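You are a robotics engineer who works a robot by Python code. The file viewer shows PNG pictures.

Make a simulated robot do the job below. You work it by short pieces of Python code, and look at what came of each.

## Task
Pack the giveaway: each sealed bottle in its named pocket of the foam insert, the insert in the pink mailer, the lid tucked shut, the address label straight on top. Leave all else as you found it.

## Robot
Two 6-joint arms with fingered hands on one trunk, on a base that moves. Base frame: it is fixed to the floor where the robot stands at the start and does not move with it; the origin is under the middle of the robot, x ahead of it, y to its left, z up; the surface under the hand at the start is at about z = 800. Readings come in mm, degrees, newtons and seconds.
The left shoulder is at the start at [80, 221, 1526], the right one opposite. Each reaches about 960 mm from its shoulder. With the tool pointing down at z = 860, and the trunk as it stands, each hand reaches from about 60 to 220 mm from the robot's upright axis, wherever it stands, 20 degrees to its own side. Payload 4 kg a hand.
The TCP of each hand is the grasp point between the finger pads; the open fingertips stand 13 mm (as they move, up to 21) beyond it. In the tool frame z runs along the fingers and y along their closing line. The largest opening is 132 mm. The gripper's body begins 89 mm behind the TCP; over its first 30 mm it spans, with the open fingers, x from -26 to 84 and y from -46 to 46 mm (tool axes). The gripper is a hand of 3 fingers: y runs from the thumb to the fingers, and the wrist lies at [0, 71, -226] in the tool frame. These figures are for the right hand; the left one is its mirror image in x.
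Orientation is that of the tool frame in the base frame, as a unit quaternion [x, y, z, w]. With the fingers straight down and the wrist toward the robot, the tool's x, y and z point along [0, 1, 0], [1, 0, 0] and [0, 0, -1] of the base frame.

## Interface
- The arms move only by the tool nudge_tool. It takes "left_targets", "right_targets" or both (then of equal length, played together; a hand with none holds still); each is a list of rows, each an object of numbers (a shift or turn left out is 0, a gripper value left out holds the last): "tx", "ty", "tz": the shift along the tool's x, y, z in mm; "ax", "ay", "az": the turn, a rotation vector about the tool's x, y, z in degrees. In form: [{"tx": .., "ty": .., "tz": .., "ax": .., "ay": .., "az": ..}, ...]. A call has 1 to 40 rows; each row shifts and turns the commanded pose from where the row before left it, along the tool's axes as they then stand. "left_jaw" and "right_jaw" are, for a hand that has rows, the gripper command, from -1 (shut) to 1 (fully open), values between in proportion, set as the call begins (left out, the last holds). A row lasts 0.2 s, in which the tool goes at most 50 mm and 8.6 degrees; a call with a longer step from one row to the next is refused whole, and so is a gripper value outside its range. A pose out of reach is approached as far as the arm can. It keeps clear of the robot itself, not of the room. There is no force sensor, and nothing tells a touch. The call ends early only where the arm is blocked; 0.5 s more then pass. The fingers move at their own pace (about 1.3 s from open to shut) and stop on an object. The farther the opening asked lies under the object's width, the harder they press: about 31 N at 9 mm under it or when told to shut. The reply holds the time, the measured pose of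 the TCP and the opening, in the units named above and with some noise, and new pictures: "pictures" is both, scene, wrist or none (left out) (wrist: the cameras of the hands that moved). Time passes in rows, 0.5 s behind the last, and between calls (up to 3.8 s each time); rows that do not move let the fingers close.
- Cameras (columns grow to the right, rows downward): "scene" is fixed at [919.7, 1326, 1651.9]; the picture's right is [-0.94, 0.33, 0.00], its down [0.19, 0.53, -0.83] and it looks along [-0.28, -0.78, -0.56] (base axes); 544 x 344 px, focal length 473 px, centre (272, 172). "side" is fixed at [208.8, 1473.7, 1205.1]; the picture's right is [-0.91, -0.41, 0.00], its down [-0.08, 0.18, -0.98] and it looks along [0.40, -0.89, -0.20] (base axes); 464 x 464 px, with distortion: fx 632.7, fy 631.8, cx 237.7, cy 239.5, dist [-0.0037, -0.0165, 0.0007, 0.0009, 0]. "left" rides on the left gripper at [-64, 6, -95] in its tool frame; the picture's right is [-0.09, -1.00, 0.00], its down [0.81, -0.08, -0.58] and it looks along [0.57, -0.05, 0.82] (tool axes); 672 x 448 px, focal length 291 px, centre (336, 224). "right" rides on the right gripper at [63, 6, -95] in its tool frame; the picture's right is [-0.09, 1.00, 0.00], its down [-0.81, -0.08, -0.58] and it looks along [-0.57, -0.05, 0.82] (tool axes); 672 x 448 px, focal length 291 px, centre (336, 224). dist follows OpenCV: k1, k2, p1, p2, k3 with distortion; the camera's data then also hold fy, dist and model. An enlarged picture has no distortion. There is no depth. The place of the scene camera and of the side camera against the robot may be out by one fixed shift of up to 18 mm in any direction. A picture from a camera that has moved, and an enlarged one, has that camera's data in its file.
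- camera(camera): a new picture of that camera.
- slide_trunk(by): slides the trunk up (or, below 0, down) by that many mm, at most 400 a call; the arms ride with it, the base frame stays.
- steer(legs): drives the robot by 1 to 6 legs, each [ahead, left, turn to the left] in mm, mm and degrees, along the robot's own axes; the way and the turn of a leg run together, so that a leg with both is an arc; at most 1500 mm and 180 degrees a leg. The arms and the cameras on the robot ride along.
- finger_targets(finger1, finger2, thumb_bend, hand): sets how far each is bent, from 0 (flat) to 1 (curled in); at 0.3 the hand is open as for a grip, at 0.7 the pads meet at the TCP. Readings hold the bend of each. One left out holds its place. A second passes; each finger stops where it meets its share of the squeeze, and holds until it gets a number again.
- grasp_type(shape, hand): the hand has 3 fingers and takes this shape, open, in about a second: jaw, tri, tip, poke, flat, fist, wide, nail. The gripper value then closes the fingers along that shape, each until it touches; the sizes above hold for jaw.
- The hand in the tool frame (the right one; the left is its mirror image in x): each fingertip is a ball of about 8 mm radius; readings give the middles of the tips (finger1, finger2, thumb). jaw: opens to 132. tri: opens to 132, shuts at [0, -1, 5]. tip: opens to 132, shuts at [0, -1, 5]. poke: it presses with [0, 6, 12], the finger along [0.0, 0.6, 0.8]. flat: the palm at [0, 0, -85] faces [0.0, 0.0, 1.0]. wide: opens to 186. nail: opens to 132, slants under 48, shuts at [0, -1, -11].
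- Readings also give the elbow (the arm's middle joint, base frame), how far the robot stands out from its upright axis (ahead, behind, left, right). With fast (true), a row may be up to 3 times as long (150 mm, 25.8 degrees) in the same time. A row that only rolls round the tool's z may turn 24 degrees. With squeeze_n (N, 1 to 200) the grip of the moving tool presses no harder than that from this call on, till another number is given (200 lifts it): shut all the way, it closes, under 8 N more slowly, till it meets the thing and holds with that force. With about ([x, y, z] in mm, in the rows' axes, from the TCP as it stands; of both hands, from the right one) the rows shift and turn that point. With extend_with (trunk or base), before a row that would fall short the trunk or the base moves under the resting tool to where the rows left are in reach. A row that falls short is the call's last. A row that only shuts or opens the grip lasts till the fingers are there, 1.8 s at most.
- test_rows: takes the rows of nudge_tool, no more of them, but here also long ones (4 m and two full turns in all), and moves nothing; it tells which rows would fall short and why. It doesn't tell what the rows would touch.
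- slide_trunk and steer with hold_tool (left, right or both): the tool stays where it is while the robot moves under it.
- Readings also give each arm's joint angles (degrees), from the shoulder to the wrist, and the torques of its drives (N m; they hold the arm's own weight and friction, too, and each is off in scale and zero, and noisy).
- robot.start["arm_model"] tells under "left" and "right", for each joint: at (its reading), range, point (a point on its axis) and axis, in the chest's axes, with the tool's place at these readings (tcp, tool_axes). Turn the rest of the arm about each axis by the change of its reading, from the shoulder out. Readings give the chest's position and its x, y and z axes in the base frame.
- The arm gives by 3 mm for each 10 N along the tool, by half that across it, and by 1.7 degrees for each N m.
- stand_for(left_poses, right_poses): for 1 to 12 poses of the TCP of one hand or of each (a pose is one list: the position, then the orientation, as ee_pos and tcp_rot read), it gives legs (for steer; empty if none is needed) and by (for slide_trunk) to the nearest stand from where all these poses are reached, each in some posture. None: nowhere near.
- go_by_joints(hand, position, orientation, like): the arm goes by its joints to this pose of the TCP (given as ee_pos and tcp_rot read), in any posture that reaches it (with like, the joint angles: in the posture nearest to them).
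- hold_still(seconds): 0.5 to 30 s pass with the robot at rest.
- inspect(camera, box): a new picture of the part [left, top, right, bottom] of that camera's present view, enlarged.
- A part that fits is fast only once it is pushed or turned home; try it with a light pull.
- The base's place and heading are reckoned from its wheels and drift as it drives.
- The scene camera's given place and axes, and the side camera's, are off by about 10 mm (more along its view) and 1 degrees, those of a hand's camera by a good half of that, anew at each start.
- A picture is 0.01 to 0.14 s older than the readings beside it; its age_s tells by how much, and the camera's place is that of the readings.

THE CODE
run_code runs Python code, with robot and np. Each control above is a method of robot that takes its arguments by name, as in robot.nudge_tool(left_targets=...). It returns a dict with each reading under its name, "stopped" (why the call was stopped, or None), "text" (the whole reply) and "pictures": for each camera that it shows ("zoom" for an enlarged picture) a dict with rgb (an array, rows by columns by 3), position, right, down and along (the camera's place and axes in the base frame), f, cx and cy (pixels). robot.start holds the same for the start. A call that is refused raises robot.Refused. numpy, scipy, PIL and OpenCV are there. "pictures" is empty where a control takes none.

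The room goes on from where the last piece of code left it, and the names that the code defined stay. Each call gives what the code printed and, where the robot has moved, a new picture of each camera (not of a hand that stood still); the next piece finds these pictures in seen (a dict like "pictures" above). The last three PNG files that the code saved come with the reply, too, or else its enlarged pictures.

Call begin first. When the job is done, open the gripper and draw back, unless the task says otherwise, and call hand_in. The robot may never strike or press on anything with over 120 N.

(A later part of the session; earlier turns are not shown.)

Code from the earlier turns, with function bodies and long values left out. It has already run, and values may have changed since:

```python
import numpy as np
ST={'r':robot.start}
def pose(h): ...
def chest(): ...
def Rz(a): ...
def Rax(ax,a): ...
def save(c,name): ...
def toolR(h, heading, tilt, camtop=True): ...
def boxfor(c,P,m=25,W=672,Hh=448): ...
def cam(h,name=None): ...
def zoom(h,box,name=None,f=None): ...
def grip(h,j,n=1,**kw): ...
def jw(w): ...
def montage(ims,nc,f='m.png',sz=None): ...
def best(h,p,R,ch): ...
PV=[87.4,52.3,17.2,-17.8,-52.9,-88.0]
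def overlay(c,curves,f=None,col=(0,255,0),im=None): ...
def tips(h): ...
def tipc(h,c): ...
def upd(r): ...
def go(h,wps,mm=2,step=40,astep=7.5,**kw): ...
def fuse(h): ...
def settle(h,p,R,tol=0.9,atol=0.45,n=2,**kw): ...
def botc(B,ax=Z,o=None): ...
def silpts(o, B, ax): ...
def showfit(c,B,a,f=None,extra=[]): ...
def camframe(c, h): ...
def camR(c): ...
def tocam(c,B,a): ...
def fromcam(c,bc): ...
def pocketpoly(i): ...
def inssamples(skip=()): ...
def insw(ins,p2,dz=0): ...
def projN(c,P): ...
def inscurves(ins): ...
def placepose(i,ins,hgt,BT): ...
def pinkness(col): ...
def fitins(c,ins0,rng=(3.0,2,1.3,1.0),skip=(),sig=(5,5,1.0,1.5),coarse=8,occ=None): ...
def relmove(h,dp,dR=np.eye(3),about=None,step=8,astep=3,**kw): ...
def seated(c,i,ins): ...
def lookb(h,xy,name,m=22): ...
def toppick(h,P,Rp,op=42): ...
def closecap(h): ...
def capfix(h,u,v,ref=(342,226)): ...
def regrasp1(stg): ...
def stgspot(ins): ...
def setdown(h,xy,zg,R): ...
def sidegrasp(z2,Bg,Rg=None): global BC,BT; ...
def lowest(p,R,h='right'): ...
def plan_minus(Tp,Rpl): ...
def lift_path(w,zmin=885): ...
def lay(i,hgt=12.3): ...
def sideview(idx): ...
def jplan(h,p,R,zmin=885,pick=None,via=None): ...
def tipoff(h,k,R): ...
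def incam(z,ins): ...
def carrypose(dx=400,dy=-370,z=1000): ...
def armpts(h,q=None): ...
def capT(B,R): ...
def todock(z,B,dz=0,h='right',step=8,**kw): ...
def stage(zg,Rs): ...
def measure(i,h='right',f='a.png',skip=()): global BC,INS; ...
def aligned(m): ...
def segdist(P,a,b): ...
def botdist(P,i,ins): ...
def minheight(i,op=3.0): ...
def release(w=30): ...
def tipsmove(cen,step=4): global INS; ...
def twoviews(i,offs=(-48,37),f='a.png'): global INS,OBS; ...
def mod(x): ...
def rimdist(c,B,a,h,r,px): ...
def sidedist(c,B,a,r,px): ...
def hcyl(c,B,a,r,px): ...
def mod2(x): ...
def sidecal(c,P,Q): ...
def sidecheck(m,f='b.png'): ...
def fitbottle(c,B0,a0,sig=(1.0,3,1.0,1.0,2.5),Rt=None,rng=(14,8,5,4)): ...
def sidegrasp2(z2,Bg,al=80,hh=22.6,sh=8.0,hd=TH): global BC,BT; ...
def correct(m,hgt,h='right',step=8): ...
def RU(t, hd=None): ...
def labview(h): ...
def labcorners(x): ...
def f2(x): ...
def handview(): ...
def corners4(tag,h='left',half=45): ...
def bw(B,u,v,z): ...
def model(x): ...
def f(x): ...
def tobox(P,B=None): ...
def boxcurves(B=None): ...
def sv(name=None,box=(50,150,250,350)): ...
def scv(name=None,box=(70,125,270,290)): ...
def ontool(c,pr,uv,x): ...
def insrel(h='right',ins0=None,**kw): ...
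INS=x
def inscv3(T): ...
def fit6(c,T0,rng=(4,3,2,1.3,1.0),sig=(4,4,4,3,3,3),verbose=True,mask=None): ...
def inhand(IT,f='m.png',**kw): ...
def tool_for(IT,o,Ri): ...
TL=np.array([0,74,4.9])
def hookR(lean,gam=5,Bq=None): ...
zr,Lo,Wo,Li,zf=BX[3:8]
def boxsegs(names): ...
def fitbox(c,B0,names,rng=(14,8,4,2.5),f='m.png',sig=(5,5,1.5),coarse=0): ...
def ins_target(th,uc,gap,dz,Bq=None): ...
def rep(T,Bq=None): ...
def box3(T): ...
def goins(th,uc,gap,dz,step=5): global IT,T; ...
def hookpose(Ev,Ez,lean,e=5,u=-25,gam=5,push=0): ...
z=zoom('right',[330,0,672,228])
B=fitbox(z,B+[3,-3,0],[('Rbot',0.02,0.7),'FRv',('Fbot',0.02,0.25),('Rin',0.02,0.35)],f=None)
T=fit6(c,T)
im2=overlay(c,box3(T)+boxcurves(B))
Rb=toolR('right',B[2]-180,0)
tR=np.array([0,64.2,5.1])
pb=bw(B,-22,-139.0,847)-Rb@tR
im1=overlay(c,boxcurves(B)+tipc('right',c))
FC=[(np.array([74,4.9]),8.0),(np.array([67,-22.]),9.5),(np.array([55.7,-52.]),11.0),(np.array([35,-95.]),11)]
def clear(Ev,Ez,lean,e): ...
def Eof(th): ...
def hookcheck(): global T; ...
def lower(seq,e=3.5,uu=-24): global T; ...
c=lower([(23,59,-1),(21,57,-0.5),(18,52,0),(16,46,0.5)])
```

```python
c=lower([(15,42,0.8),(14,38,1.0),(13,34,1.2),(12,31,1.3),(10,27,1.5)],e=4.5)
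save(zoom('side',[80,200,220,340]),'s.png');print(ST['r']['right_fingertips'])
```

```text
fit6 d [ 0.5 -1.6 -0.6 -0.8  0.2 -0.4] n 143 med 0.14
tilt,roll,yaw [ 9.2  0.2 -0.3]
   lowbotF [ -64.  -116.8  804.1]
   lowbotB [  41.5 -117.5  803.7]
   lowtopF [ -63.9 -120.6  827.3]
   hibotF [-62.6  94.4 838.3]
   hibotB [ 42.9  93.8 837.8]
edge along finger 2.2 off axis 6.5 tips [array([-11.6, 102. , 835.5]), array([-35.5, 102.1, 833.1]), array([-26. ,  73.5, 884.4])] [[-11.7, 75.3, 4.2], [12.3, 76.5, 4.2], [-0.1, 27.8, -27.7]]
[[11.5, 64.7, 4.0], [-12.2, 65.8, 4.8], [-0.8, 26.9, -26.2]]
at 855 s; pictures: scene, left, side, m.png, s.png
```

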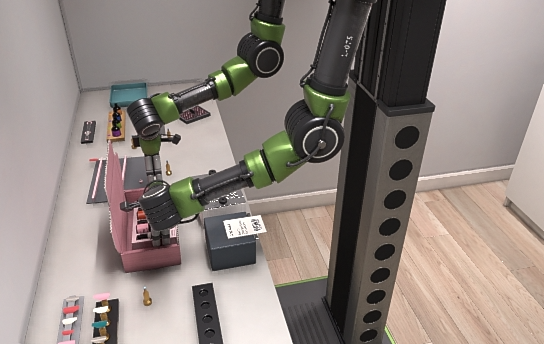

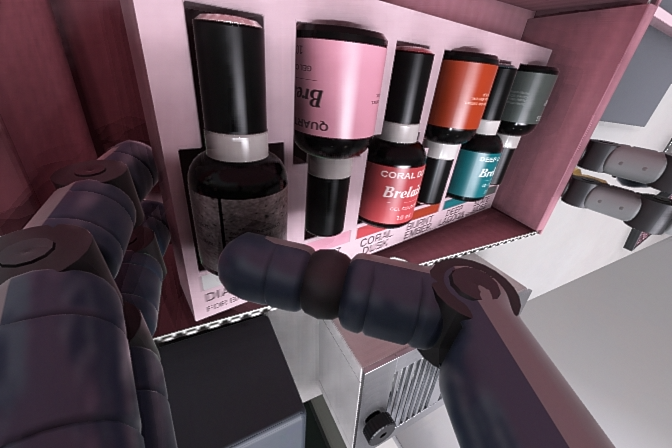

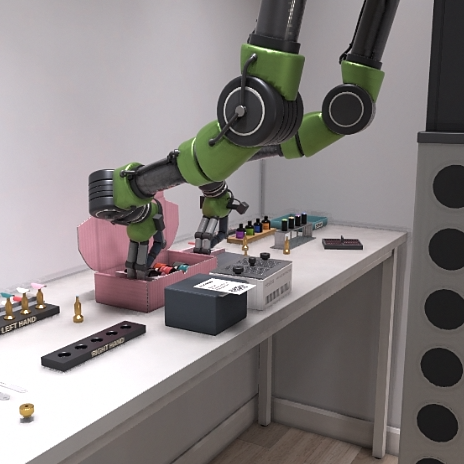

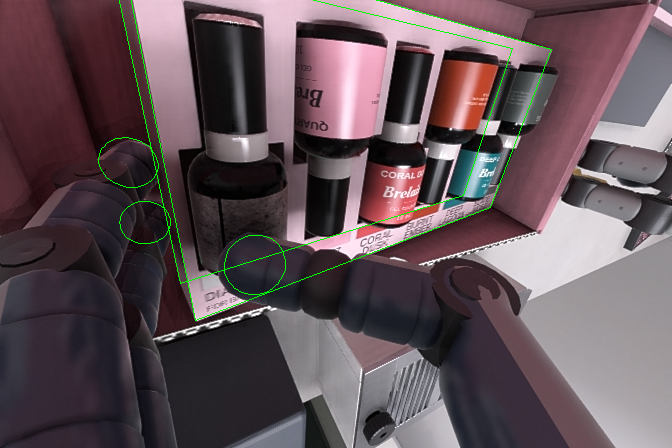

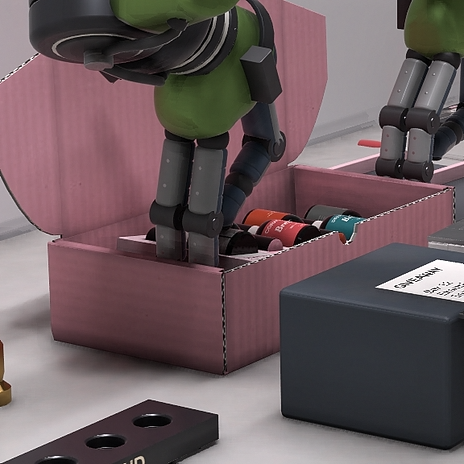

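```python
c=lower([(8,25,1.7),(6,24,1.7),(4.3,23,1.7)],e=4.5)
p,R=hookpose(*Eof(4.3),21,e=4.5,u=-24,push=-2.0)
go('left',[(p,R)],step=0.3,astep=0.2)
T=ins_target(0,tobox(T[0],B)[0],0.5,0);c=hookcheck()
save(zoom('side',[80,200,220,340]),'s.png')
```

```text
fit6 d [-1.6  1.7 -1.5 -0.5 -0.1  0.3] n 70 med 0.14
tilt,roll,yaw [ 3.8 -0.1  0.3]
   lowbotF [ -64.2 -116.2  802.7]
   lowbotB [  41.3 -115.7  802.9]
   lowtopF [ -64.3 -117.7  826.2]
   hibotF [-65.3  97.3 816.8]
   hibotB [ 40.2  97.9 817.1]
edge along finger 1.0 off axis 4.9 tips [array([-11.9, 105. , 815.4]), array([-36.6, 105.9, 816.3]), array([-27.4,  70.9, 861.2])] [[-12.7, 76.4, 4.8], [11.8, 76.9, 1.5], [0.3, 27.1, -25.3]]
fit6 d [ 1.4  1.3  1.6 -0.3  0.3 -0.7] n 143 med 0.11
tilt,roll,yaw [-0.3  0.3 -0.7]
   lowbotF [ -64.8 -117.4  805.8]
   lowbotB [  40.7 -118.7  805.3]
   lowtopF [ -64.7 -117.3  829.3]
   hibotF [-62.2  96.5 804.5]
   hibotB [ 43.3  95.3 804. ]
edge along finger -14.1 off axis 4.6 tips [array([-11.5, 103.2, 817.5]), array([-36.9, 103.2, 818.1]), array([-27.1,  69. , 862.6])] [[-12.8, 75.1, 5.8], [12.4, 75.0, 3.0], [0.3, 27.1, -25.3]]
at 862 s; pictures: scene, left, side, m.png, s.png
```

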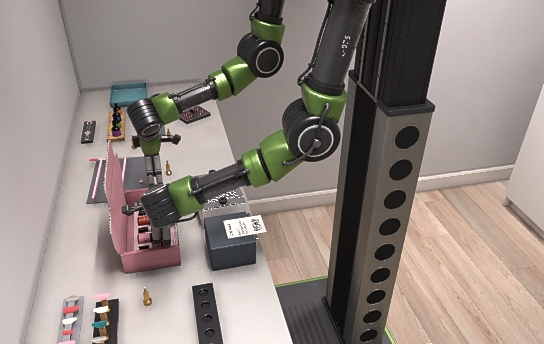

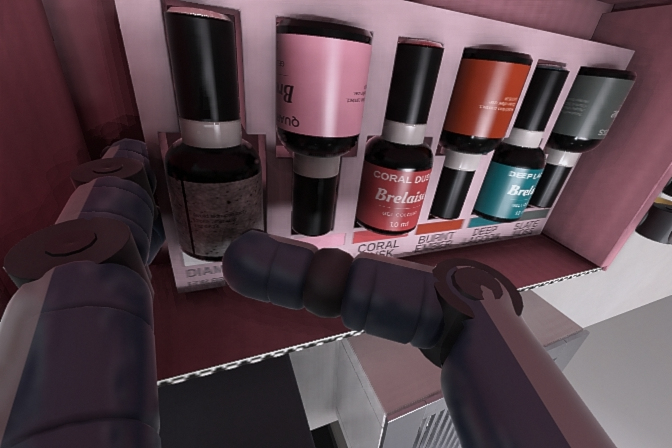

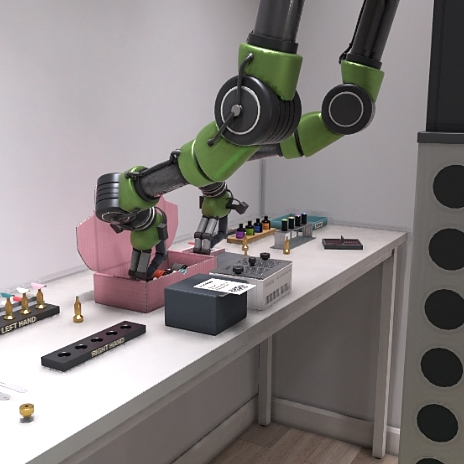

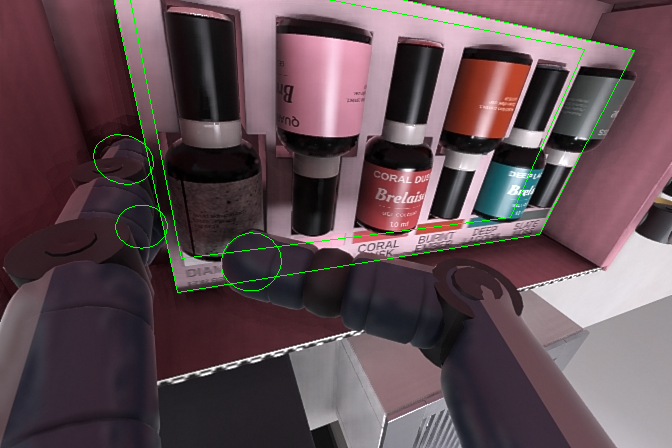

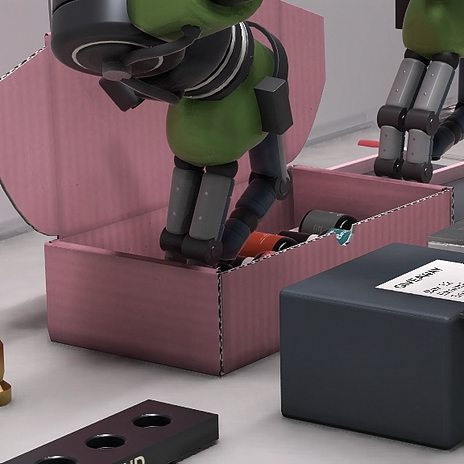

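```python
Ub=Rz(B[2])[:,0];Vb=Rz(B[2])[:,1]
relmove('right',-Vb*10,step=3)
p,R=pose('left');pip=p+R@[0,55.7,-52]
relmove('left',np.array([0,0,1.5]),dR=Rax(Ub,3.5),about=pip,step=1,astep=0.7);upd(robot.hold_still(seconds=0.5))
print([tobox(t,B).round(1) for t in tips('left')],ST['r']['left_fingertips'])
relmove('left',np.array([0,0,12.]),step=2);c=hookcheck()
```

```text
[array([-10.8, 103.7, 815. ]), array([-35.9, 103.3, 817. ]), array([-26.2,  70.4, 858.9])] [[-12.4, 72.0, 7.8], [12.4, 71.1, 3.8], [0.3, 27.1, -25.3]]
fit6 d [ 0.9 -0.5 -0.3  0.1 -0.5 -0. ] n 153 med 0.2
tilt,roll,yaw [-0.3 -0.2 -0.7]
   lowbotF [ -63.8 -117.9  804.9]
   lowbotB [  41.7 -119.2  805.3]
   lowtopF [ -63.9 -117.8  828.4]
   hibotF [-61.1  96.1 804. ]
   hibotB [ 44.4  94.8 804.3]
edge along finger -25.4 off axis 9.5 tips [array([-10.1, 102.5, 828.3]), array([-34.3, 104.3, 829. ]), array([-25.6,  70.8, 871.8])] [[-12.4, 70.5, 7.7], [11.6, 72.1, 4.4], [0.3, 27.1, -25.3]]
at 868 s; pictures: scene, right, left, side, m.png
```

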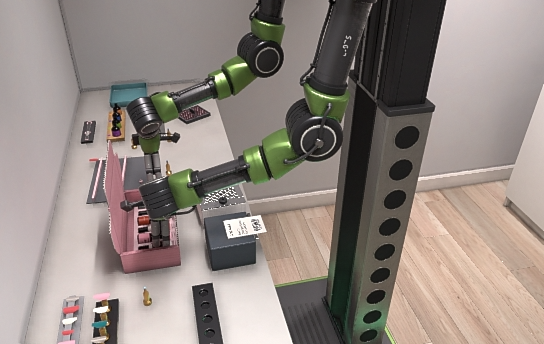

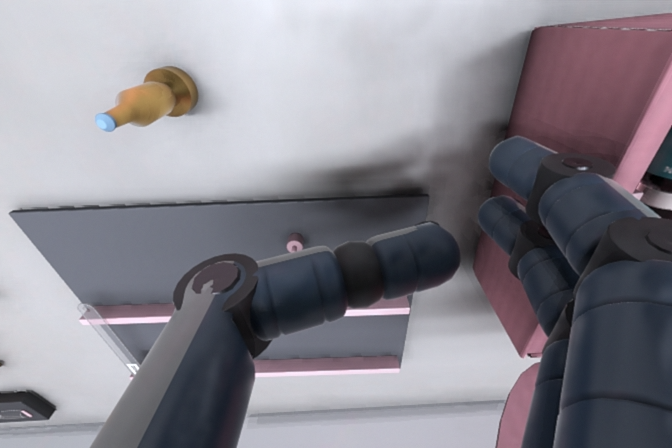

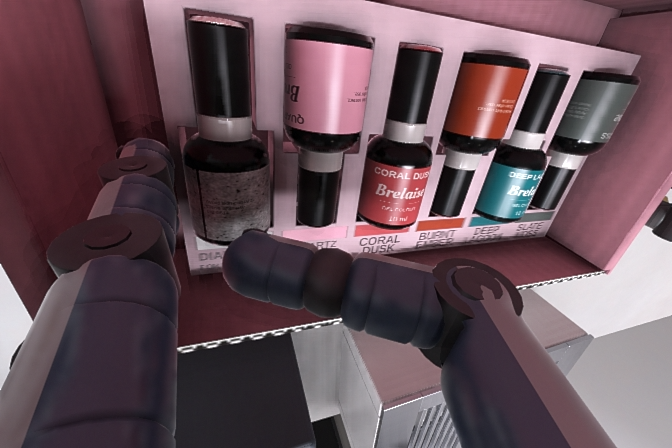

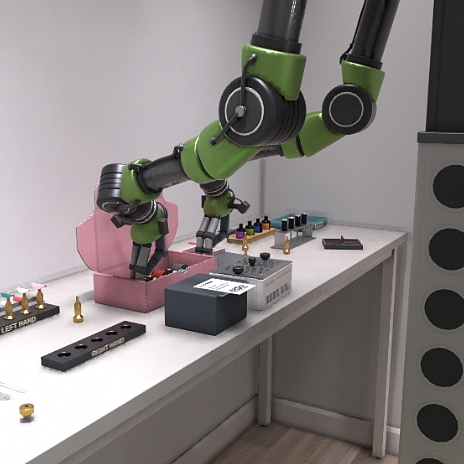

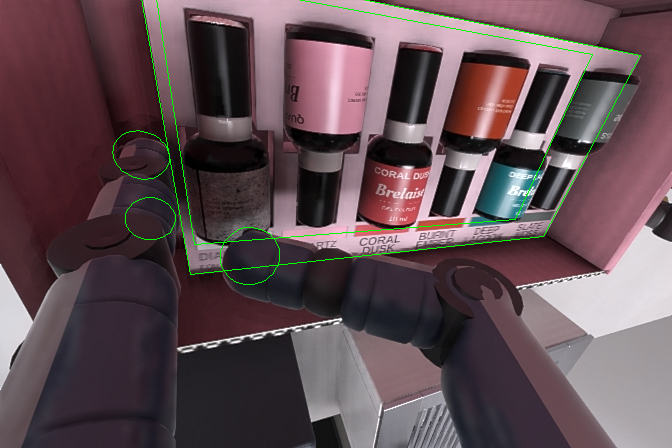

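```python
relmove('left',np.array([0,0,5.])-Vb*2.5,step=1.5);upd(robot.hold_still(seconds=0.5));print([tobox(t,B).round(1) for t in tips('left')],ST['r']['left_fingertips'])
relmove('left',np.array([0,0,12.])-Vb*3,step=2.5);print(ST['r']['left_fingertips'])
relmove('left',np.array([0,0,40.])-Vb*3-Ub*5,step=6);print(ST['r']['left_fingertips'])
relmove('right',np.array([0,0,70.])-Vb*20,step=15)
R=toolR('left',B[2],40);go('left',[(bw(B,-75,10,1000),R)],step=20,astep=5)
r=upd(robot.grasp_type(shape='jaw',hand='left'))
c=cam('left');save(c,'z.png')
```

```text
[array([-10.5, 100.7, 833.1]), array([-35.6, 104.7, 835. ]), array([-26.4,  68.7, 876.7])] [[-12.8, 70.7, 7.9], [11.9, 74.0, 2.7], [0.3, 27.1, -25.3]]
[[-12.4, 68.8, 9.9], [11.9, 74.0, 2.7], [0.3, 27.1, -25.3]]
[[-12.4, 68.8, 9.9], [11.9, 74.0, 2.7], [0.3, 27.1, -25.3]]
at 878 s; pictures: scene, right, left, side, z.png
```

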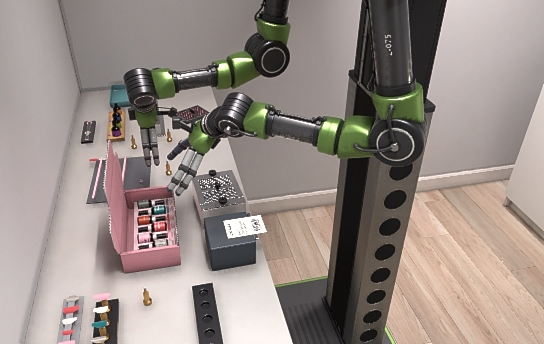

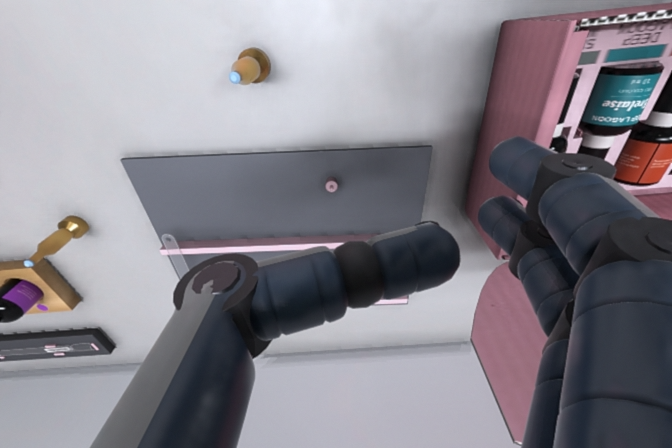

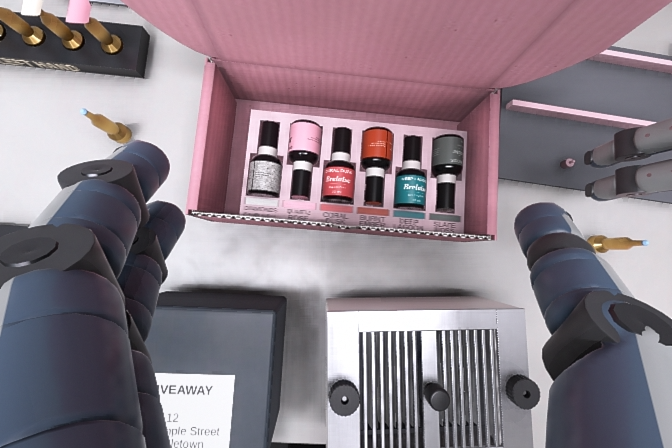

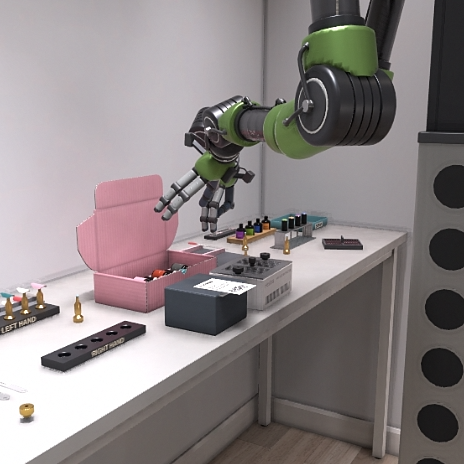

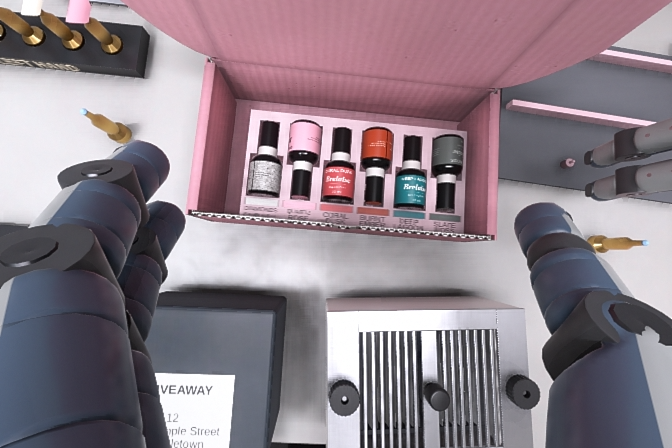

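```python
def boxins(h='left',names=None,f='m.png'):
    global B,INS
    c=cam(h);z=zoom(h,boxfor(c,[bw(B,a*70,b*130,zz) for a in(1,-1) for b in (1,-1) for zz in (803,865)],m=12))
    B=fitbox(z,B,names or ['Lout','Rout','Lin','Rin',('Fin',.02,.42),('Fin',.58,.98),'Fbot'],rng=(10,6,3,2),f=None)
    INS=fitins(z,INS,coarse=6);print('insert in box',tobox(INS[:3],B).round(1),'yaw',round(INS[3]-B[2],2))
    if f:overlay(z,boxcurves(B)[:2]+inscurves(INS),f)
    return z
INS=np.r_[T[0][:2],826.8,B[2]-0.7]
z=boxins();save(z,'z.png')
```

```text
box [891.19, 330.35, -6.64] n 163 med px 0.53
insert [879.47, 320.78, 828.81, -6.58] n 223 med res 0.11
insert in box [-10.5 -10.9 828.8] yaw 0.06
at 878 s; pictures: m.png, z.png
```

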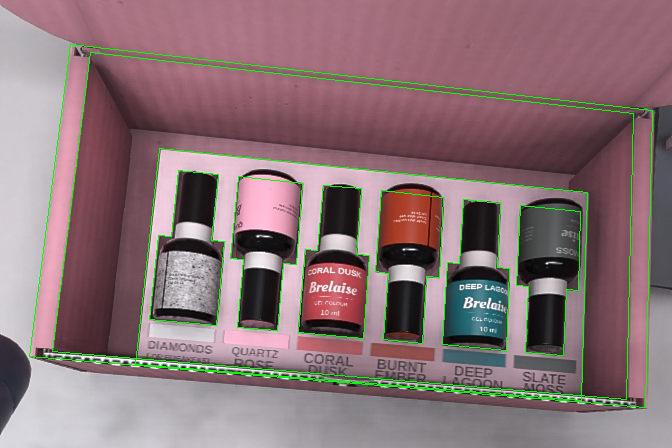

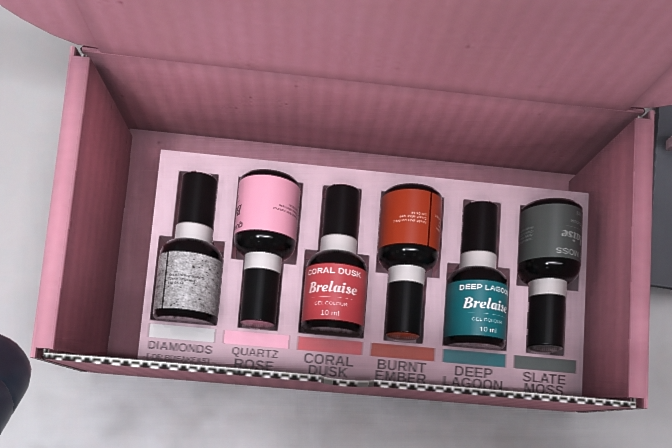

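```python
go('left',[(bw(B,-90,190,1010),toolR('left',B[2]-15,40))],step=25,astep=5)
for k in range(2):r=upd(robot.finger_targets(finger1=0.22,finger2=0.22,thumb_bend=1.0,hand='right'))
tR=np.mean(r['right_fingertips'][:2],0);print(r['right_fingertips'])
Rp=Rz(B[2])@Rax([0,1,0],-27)@toolR('right',-90,0)
st=np.array([-10.5-41.5,-10.9,837.0])
pp=lambda d:bw(B,*(st+d))-Rp@tR
print(Rp.round(2),best('right',pp([0,0,0]),Rp,chest())[:1],best('right',pp([0,0,70]),Rp,chest())[:1])
print([tobox(pp([22,11,0])+Rp@np.array(t),B).round(1) for t in [(0,27,-26),(0,-24,-42),(0,-46,-110),(84,6,-100),(0,55.7,-52)]])
go('right',[(bw(B,-60,-150,985),toolR('right',B[2]-140,0)),(pp([-5,-10,75]),Rp)],step=25,astep=6)
go('right',[(pp([0,0,38]),Rp)],step=12);upd(robot.hold_still(seconds=0.5))
c=cam('right');INS=fitins(c,INS,coarse=4);overlay(c,inscurves(INS)+boxcurves(B)[1:2]+tipc('right',c),'m.png');print(tobox(INS[:3],B),[tobox(t,B).round(1) for t in tips('right')])
```

```text
[[11.8, 82.4, 0.8], [-11.9, 82.2, 2.2], [-0.8, 26.9, -26.2]]
[[-0.1 -0.9  0.5]
 [-1.   0.1 -0.1]
 [ 0.  -0.5 -0.9]] [(66, [-38, 0, 0, 72, -75, -36, -91])] [(59, [-38, -3, 0, 88, -61, -41, -109])]
[array([  6.8,   0.1, 886.6]), array([ 45. ,   0.1, 924. ]), array([ 33.7,   0.1, 994.6]), array([ -8.1, -83.9, 962.1]), array([-30.6,   0.1, 896.7])]
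insert [882.31, 321.04, 827.03, -6.76] n 112 med res 0.2
[ -7.7 -10.3 827. ] [array([-51.2, -24.8, 873.4]), array([-50.5,  -1.1, 872.3]), array([-14.1, -12.3, 922.7])]
at 888 s; pictures: scene, right, left, side, m.png
```

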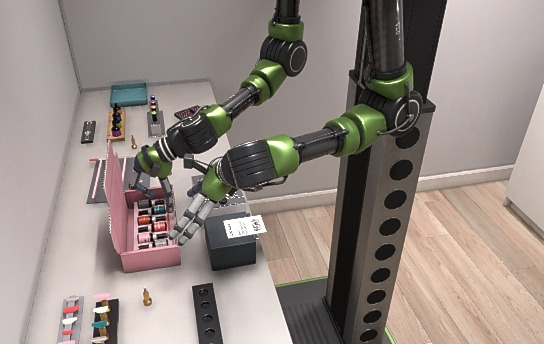

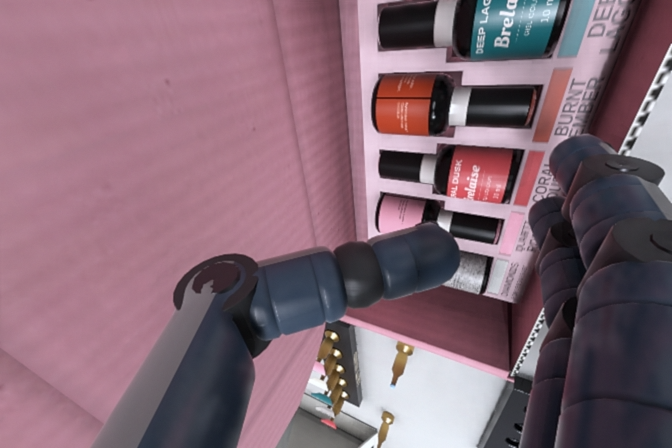

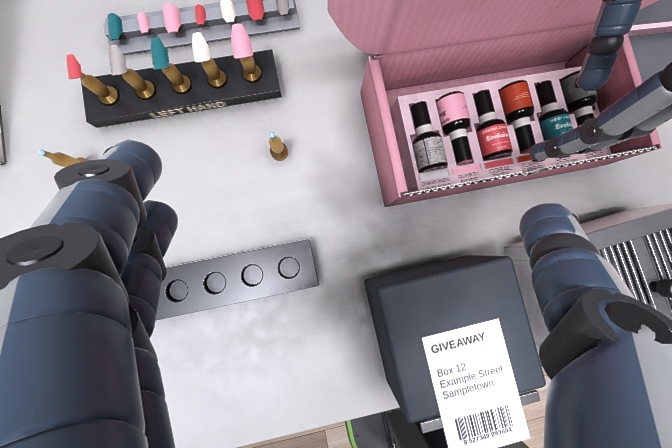

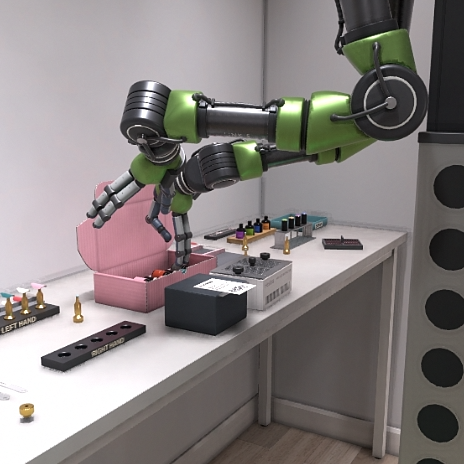

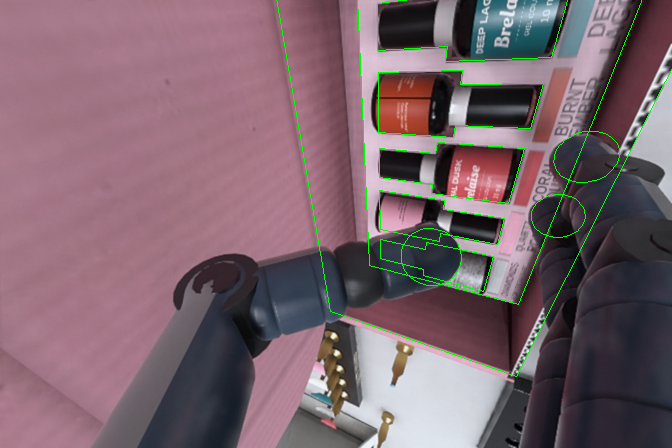

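```python
st=np.array([-7.7-41.0,-10.3,836.0])
go('right',[(pp([0,0,12]),Rp)],step=6);go('right',[(pp([0,0,0]),Rp)],step=2)
print([tobox(t,B).round(1) for t in tips('right')],ST['r']['right_fingertips'])
go('right',[(pp([2,0,0]),Rp),(pp([12,6,0]),Rp)],step=1.5);upd(robot.hold_still(seconds=0.5))
INS[:2]+=(Rz(B[2])@[8,5,0])[:2]
c=cam('right');INS=fitins(c,INS,coarse=7);im1=overlay(c,inscurves(INS)+boxcurves(B)[1:2]+tipc('right',c));print(tobox(INS[:3],B),[tobox(t,B).round(1) for t in tips('right')])
z=zoom('left',[336,0,672,224]);im2=overlay(z,boxcurves(B)[:2]);montage([im1,im2],2,'m.png')
```

```text
[array([-48.8, -22.4, 836.1]), array([-47.9,   1.3, 834.9]), array([-11.3, -10. , 885.1])] [[11.8, 82.4, 0.8], [-11.9, 82.2, 2.2], [-0.8, 26.9, -26.2]]
insert [889.12, 321.87, 825.13, -8.03] n 97 med res 0.19
[ -1.1  -8.7 825.1] [array([-37.3, -15.7, 835.3]), array([-36.8,   8.4, 836. ]), array([  0.5,  -2.6, 885.4])]
at 894 s; pictures: scene, right, side, m.png
```

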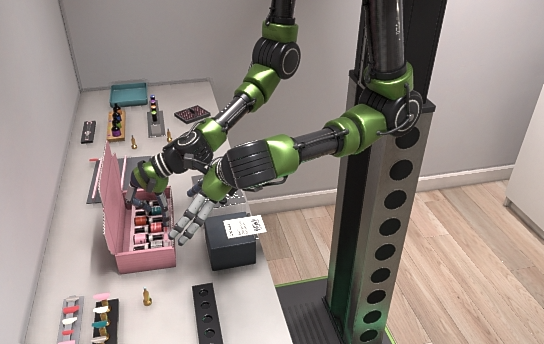

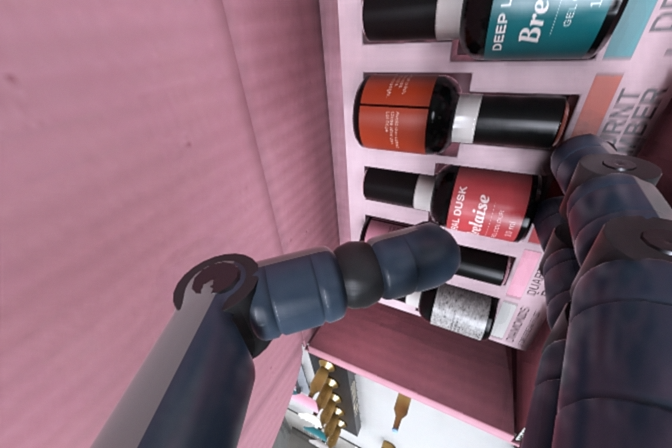

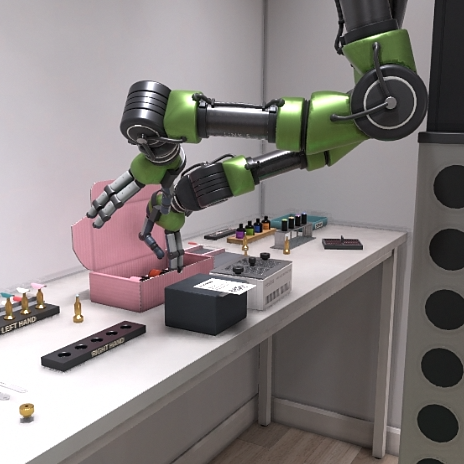

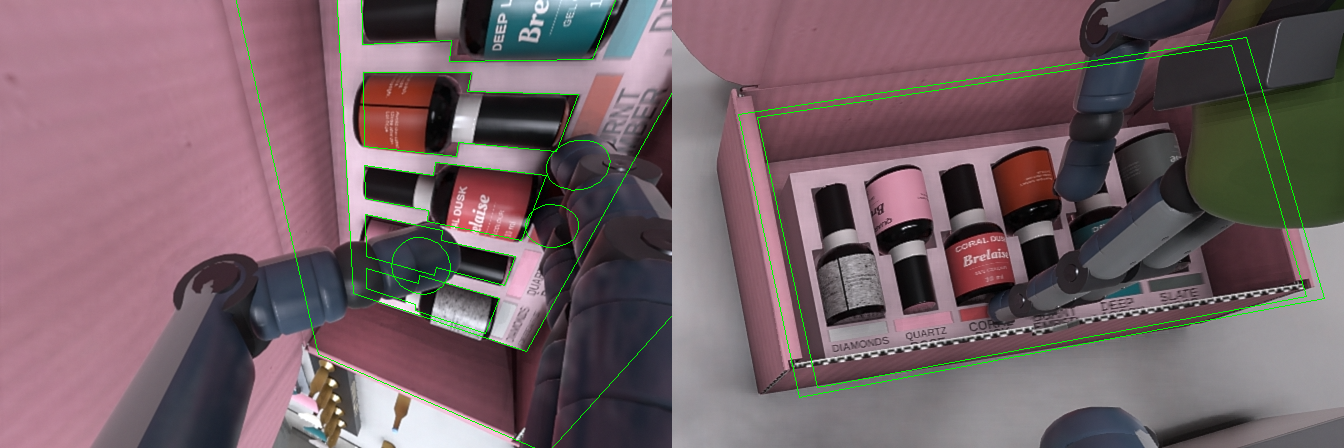

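```python
go('right',[(pp([9,5,4]),Rp)],step=2)
z=zoom('left',[336,0,672,224]);B=fitbox(z,B+[8,2,-1.3],['Lbot','Lin',('Fin',.02,.42),('Fin',.58,.98),('Fbot',0.1,.98),'FLv','BLv'],f=None);im1=overlay(z,boxcurves(B)[:2])
Rh=hookR(0,20);ph=bw(B,-15,124,856.5)
print(best('left',ph,Rh,chest())[:1])
go('left',[(ph+[0,0,60],Rh)],step=25,astep=6,jaw=jw(26))
go('left',[(ph+[0,0,20],Rh)],step=10);upd(robot.hold_still(seconds=0.5))
c=cam('left');im2=overlay(c,boxcurves(B)[:2]+tipc('left',c));montage([im1,im2],2,'m.png');print([tobox(t,B).round(1) for t in tips('left')])
```

```text
box [901.51, 331.34, -8.06] n 157 med px 0.6
[(51, [-3, -2, 0, 78, 45, -64, 68])]
[array([ -0.9, 146. , 873.4]), array([-23.1, 146.7, 866.1]), array([-12.3, 104.4, 870.1])]
at 899 s; pictures: scene, right, left, side, m.png
```

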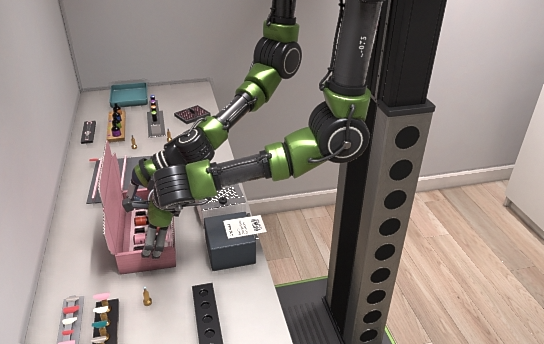

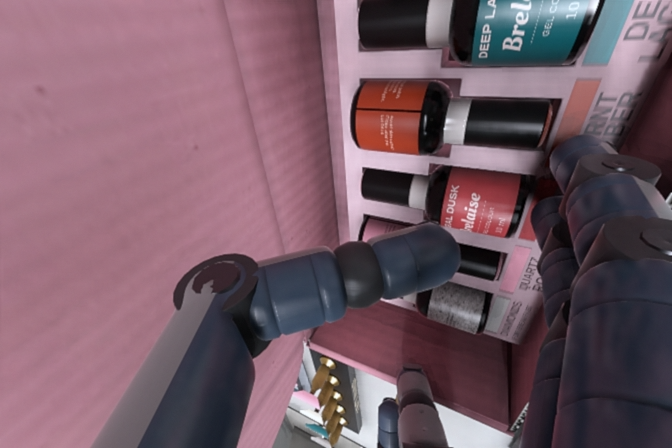

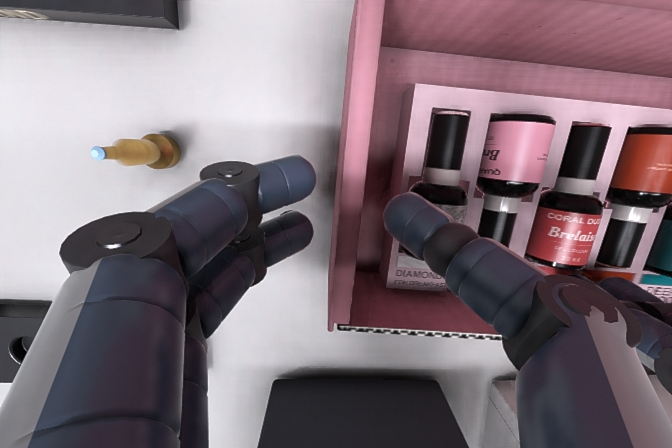

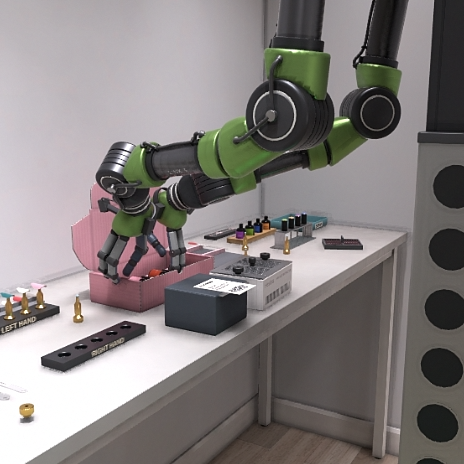

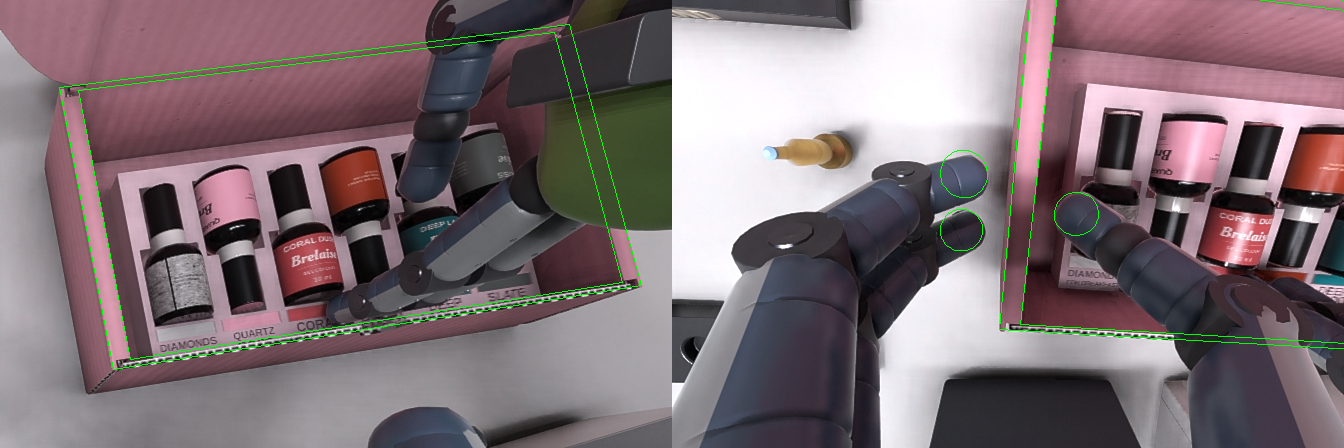

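```python
go('left',[(ph+Rz(B[2])@[0,-0.5,0],Rh)],step=5);r=grip('left',-1,squeeze_n=20);print(r['left_grip_width'],[tobox(t,B).round(1) for t in tips('left')])
c=cam('right');INS[2]=826.8;INS=fitins(c,INS,coarse=4,sig=(5,5,0.3,1.5));I0=INS.copy()
Rp=Rz(INS[3])@Rax([0,1,0],-27)@toolR('right',-90,0)
pi_=lambda u,v,z:np.r_[insw(I0,[u,v])[0][:2],z]-Rp@tR
go('right',[(pi_(-40,0,839),Rp),(pi_(-40,0,835.5),Rp)],step=2)
go('right',[(pi_(-27,4,835.5),Rp)],step=1.5);upd(robot.hold_still(seconds=0.5))
INS[:2]+=(Rz(B[2])@[9,2,0])[:2]
c=cam('right');INS=fitins(c,INS,coarse=7,sig=(5,5,0.3,1.5));im1=overlay(c,inscurves(INS)+boxcurves(B)[1:2]+tipc('right',c));print(tobox(INS[:3],B),[tobox(t,B).round(1) for t in tips('right')])
c=cam('left');im2=overlay(c,boxcurves(B)[:2]+inscurves(INS));montage([im1,im2],2,'m.png')
```

```text
6.5 [array([ -2.5, 133.9, 854.2]), array([-25.4, 134.8, 846. ]), array([-14.6, 113.4, 851.7])]
insert [889.52, 322.09, 825.41, -8.13] n 100 med res 0.19
insert [898.33, 319.83, 826.29, -8.82] n 107 med res 0.19
[ -1.5 -11.8 826.3] [array([-38.8, -17.4, 836. ]), array([-39.4,   5.6, 836.1]), array([ -0.9,  -4.8, 885.2])]
at 907 s; pictures: scene, right, left, side, m.png
```

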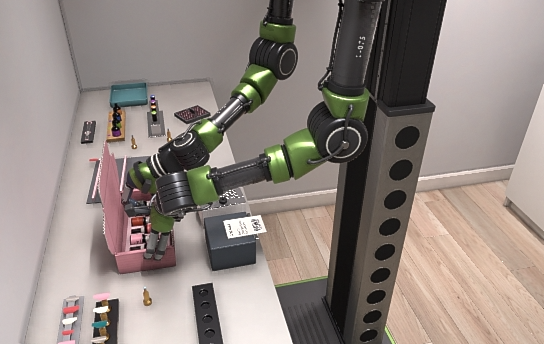

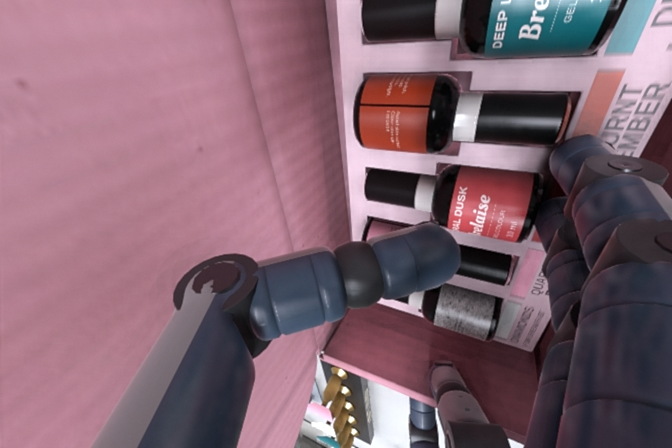

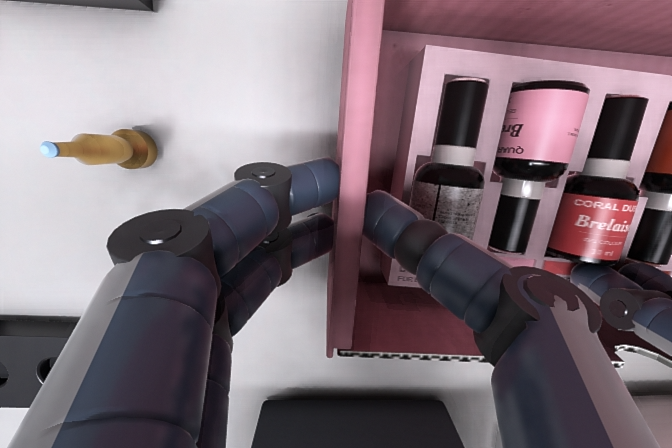

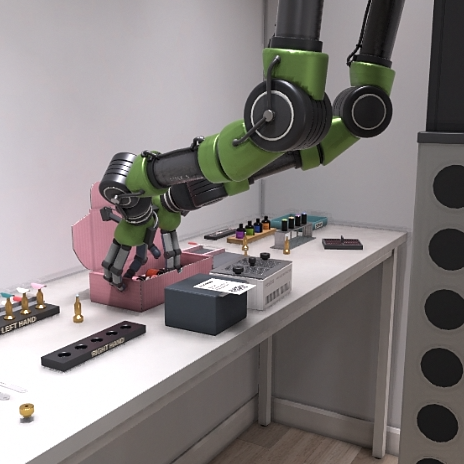

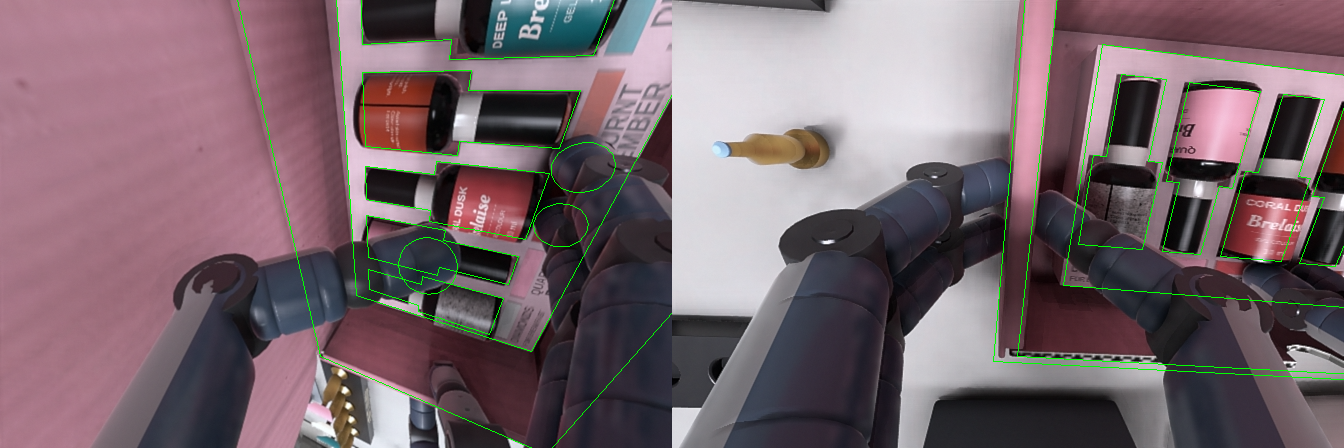

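```python
go('right',[(pi_(-15,3,835.5),Rp)],step=1.5);upd(robot.hold_still(seconds=0.5))
INS[:2]+=(Rz(B[2])@[11,0,0])[:2]
go('right',[(pi_(-19,3,837),Rp),(pi_(-21,3,860),Rp)],step=4);upd(robot.hold_still(seconds=0.5))
c=cam('right');INS=fitins(c,INS,coarse=5,sig=(5,5,0.3,1.5));im1=overlay(c,inscurves(INS)+boxcurves(B)[1:2]+tipc('right',c));print(tobox(INS[:3],B),[tobox(t,B).round(1) for t in tips('right')])
c=cam('left');im2=overlay(c,boxcurves(B)[:2]+inscurves(INS));montage([im1,im2],2,'m.png')
```

```text
insert [918.45, 319.18, 826.65, -2.5] n 132 med res 0.19
[ 18.5  -9.7 826.6] [array([-32.1, -20. , 860.5]), array([-31.8,   2.8, 859.8]), array([  5.6,  -8.1, 910. ])]
at 913 s; pictures: scene, right, side, m.png
```

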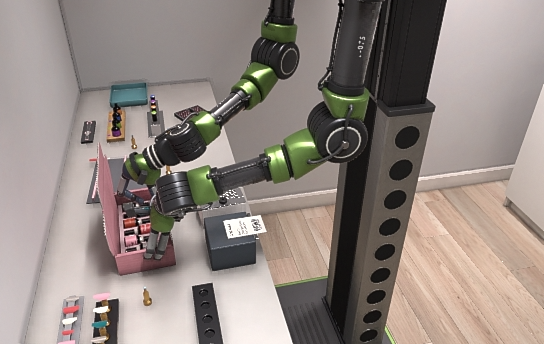

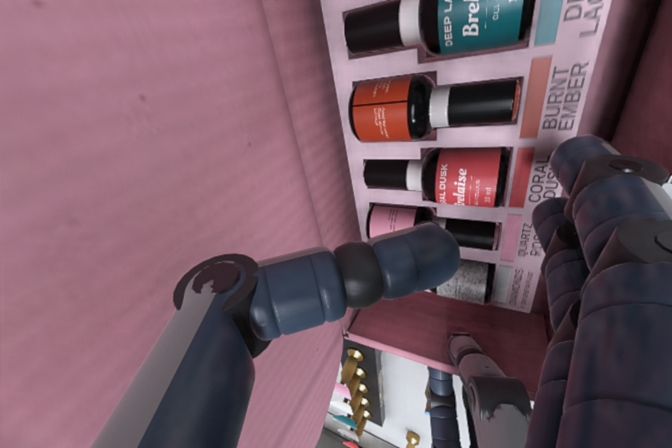

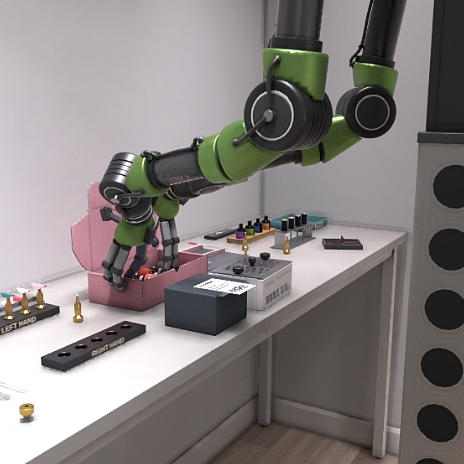

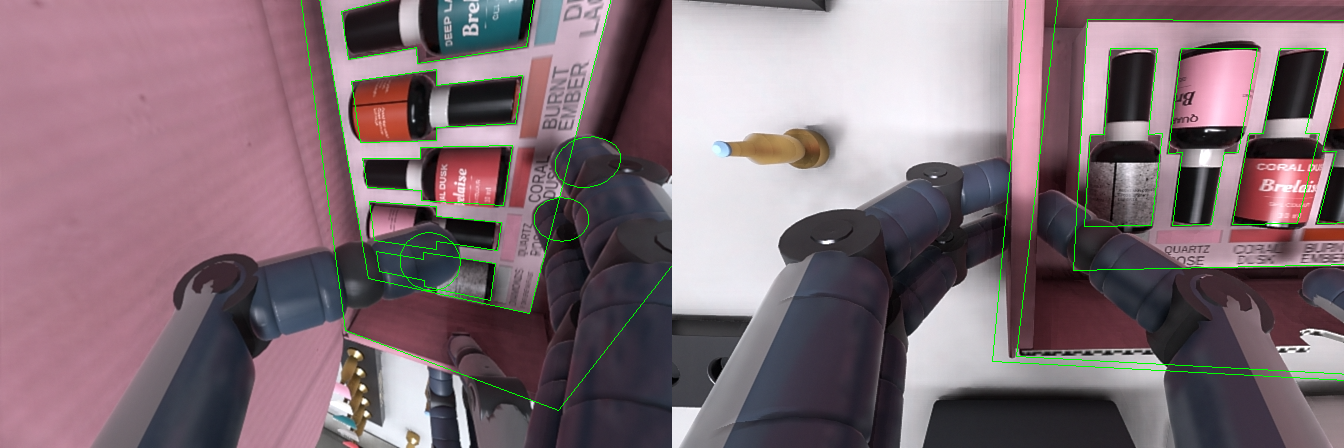

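```python
print(ST['r']['left_fingertips'])
p,R=pose('right');go('right',[(p+[0,0,50]-Ub*5,R),(p+[0,0,100]-Ub*30-Vb*150,R)],step=20)
grip('left',jw(24));relmove('left',np.array([0,0,45.]),step=10)
go('left',[(bw(B,-70,10,1000),toolR('left',B[2],40))],step=25,astep=5,jaw=1.0);upd(robot.hold_still(seconds=0.5))
B=np.array([909.5,331,-3.5]);z=boxins()
```

```text
[[-11.8, 10.8, 5.2], [12.2, 10.6, 5.2], [0.7, -10.9, 3.4]]
box [910.78, 328.04, -3.47] n 131 med px 0.37
insert [916.43, 318.42, 826.85, -2.54] n 261 med res 0.2
insert in box [  6.2  -9.3 826.8] yaw 0.94
at 921 s; pictures: scene, right, left, side, m.png
```

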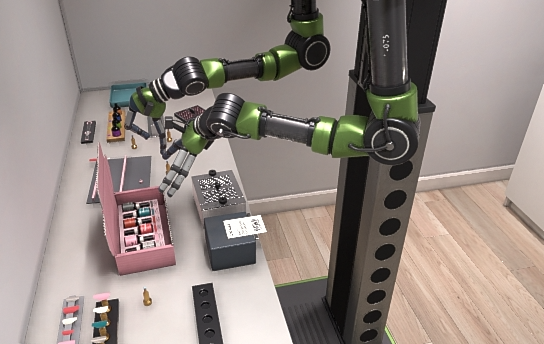

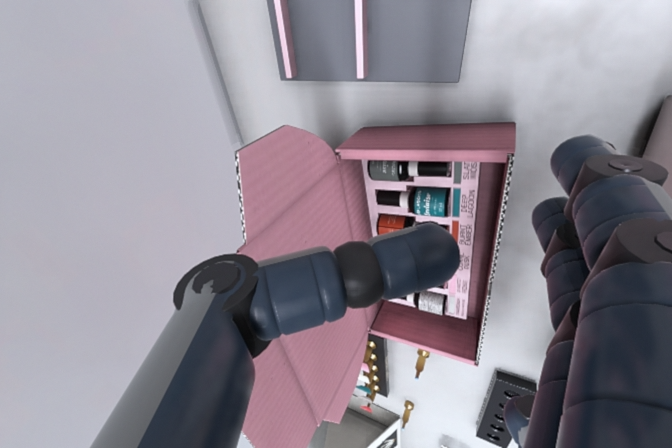

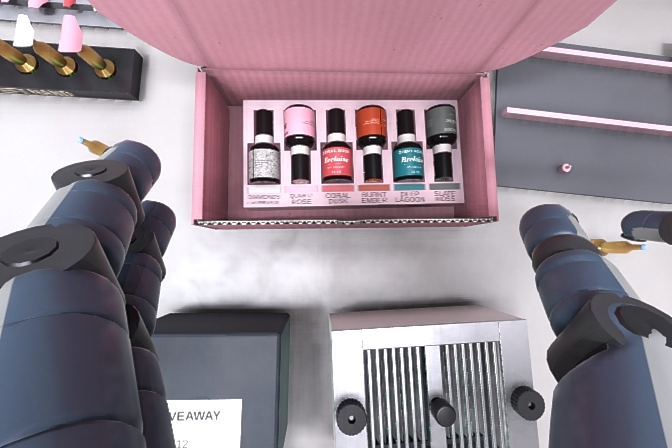

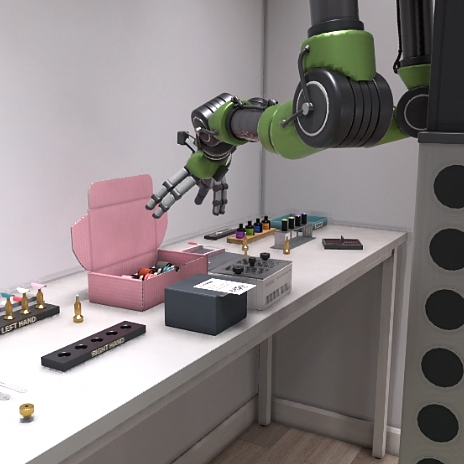

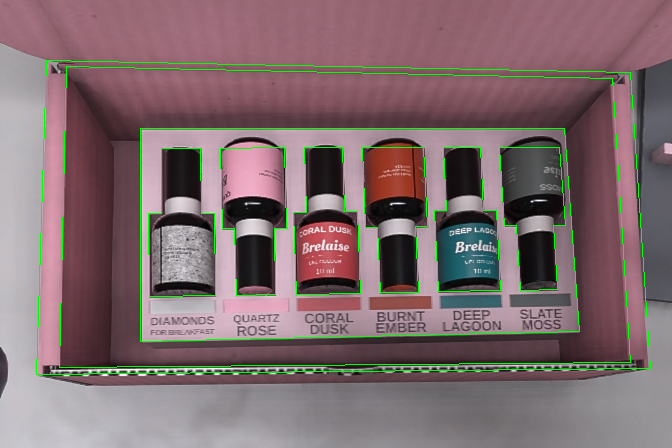

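```python
Ub=Rz(B[2])[:,0];Vb=Rz(B[2])[:,1]
print(PV)
th_=tobox(insw(INS,[-10,PV[0]-18.0])[0],B);print(th_)
Rh=hookR(0,20)
op=(128.35+8+3.5)-th_[1]-16.5;print('opening',op)
go('left',[(bw(B,-25,95,915),Rh)],step=25,astep=6,jaw=jw(op))
tt=np.array(ST['r']['left_fingertips'][2]);ph=bw(B,th_[0],th_[1],841.0)-Rh@tt
go('left',[(ph+[0,0,14],Rh)],step=10);upd(robot.hold_still(seconds=0.5))
c=cam('left');INS=fitins(c,INS,coarse=3,sig=(5,5,0.3,1.5));p,R=camframe(c,'left')
tw=p+R@tt;print('thumb in insert',(Rz(-INS[3])@(tw-INS[:3])).round(1),[tobox(t,B).round(1) for t in tips('left')])
overlay(c,inscurves(INS)+boxcurves(B)[:2]+tipc('left',c),'m.png')
```

```text
[87.4, 52.3, 17.2, -17.8, -52.9, -88.0]
[ -4.9  60.  826.8]
opening 63.382276415198604
insert [917.42, 318.87, 826.38, -2.55] n 123 med res 0.1
thumb in insert [-12.7  66.7  27.9] [array([  4.6, 139.4, 857.5]), array([-19.3, 138.4, 849.3]), array([ -7.6,  58.5, 853.8])]
at 925 s; pictures: scene, left, side, m.png
```

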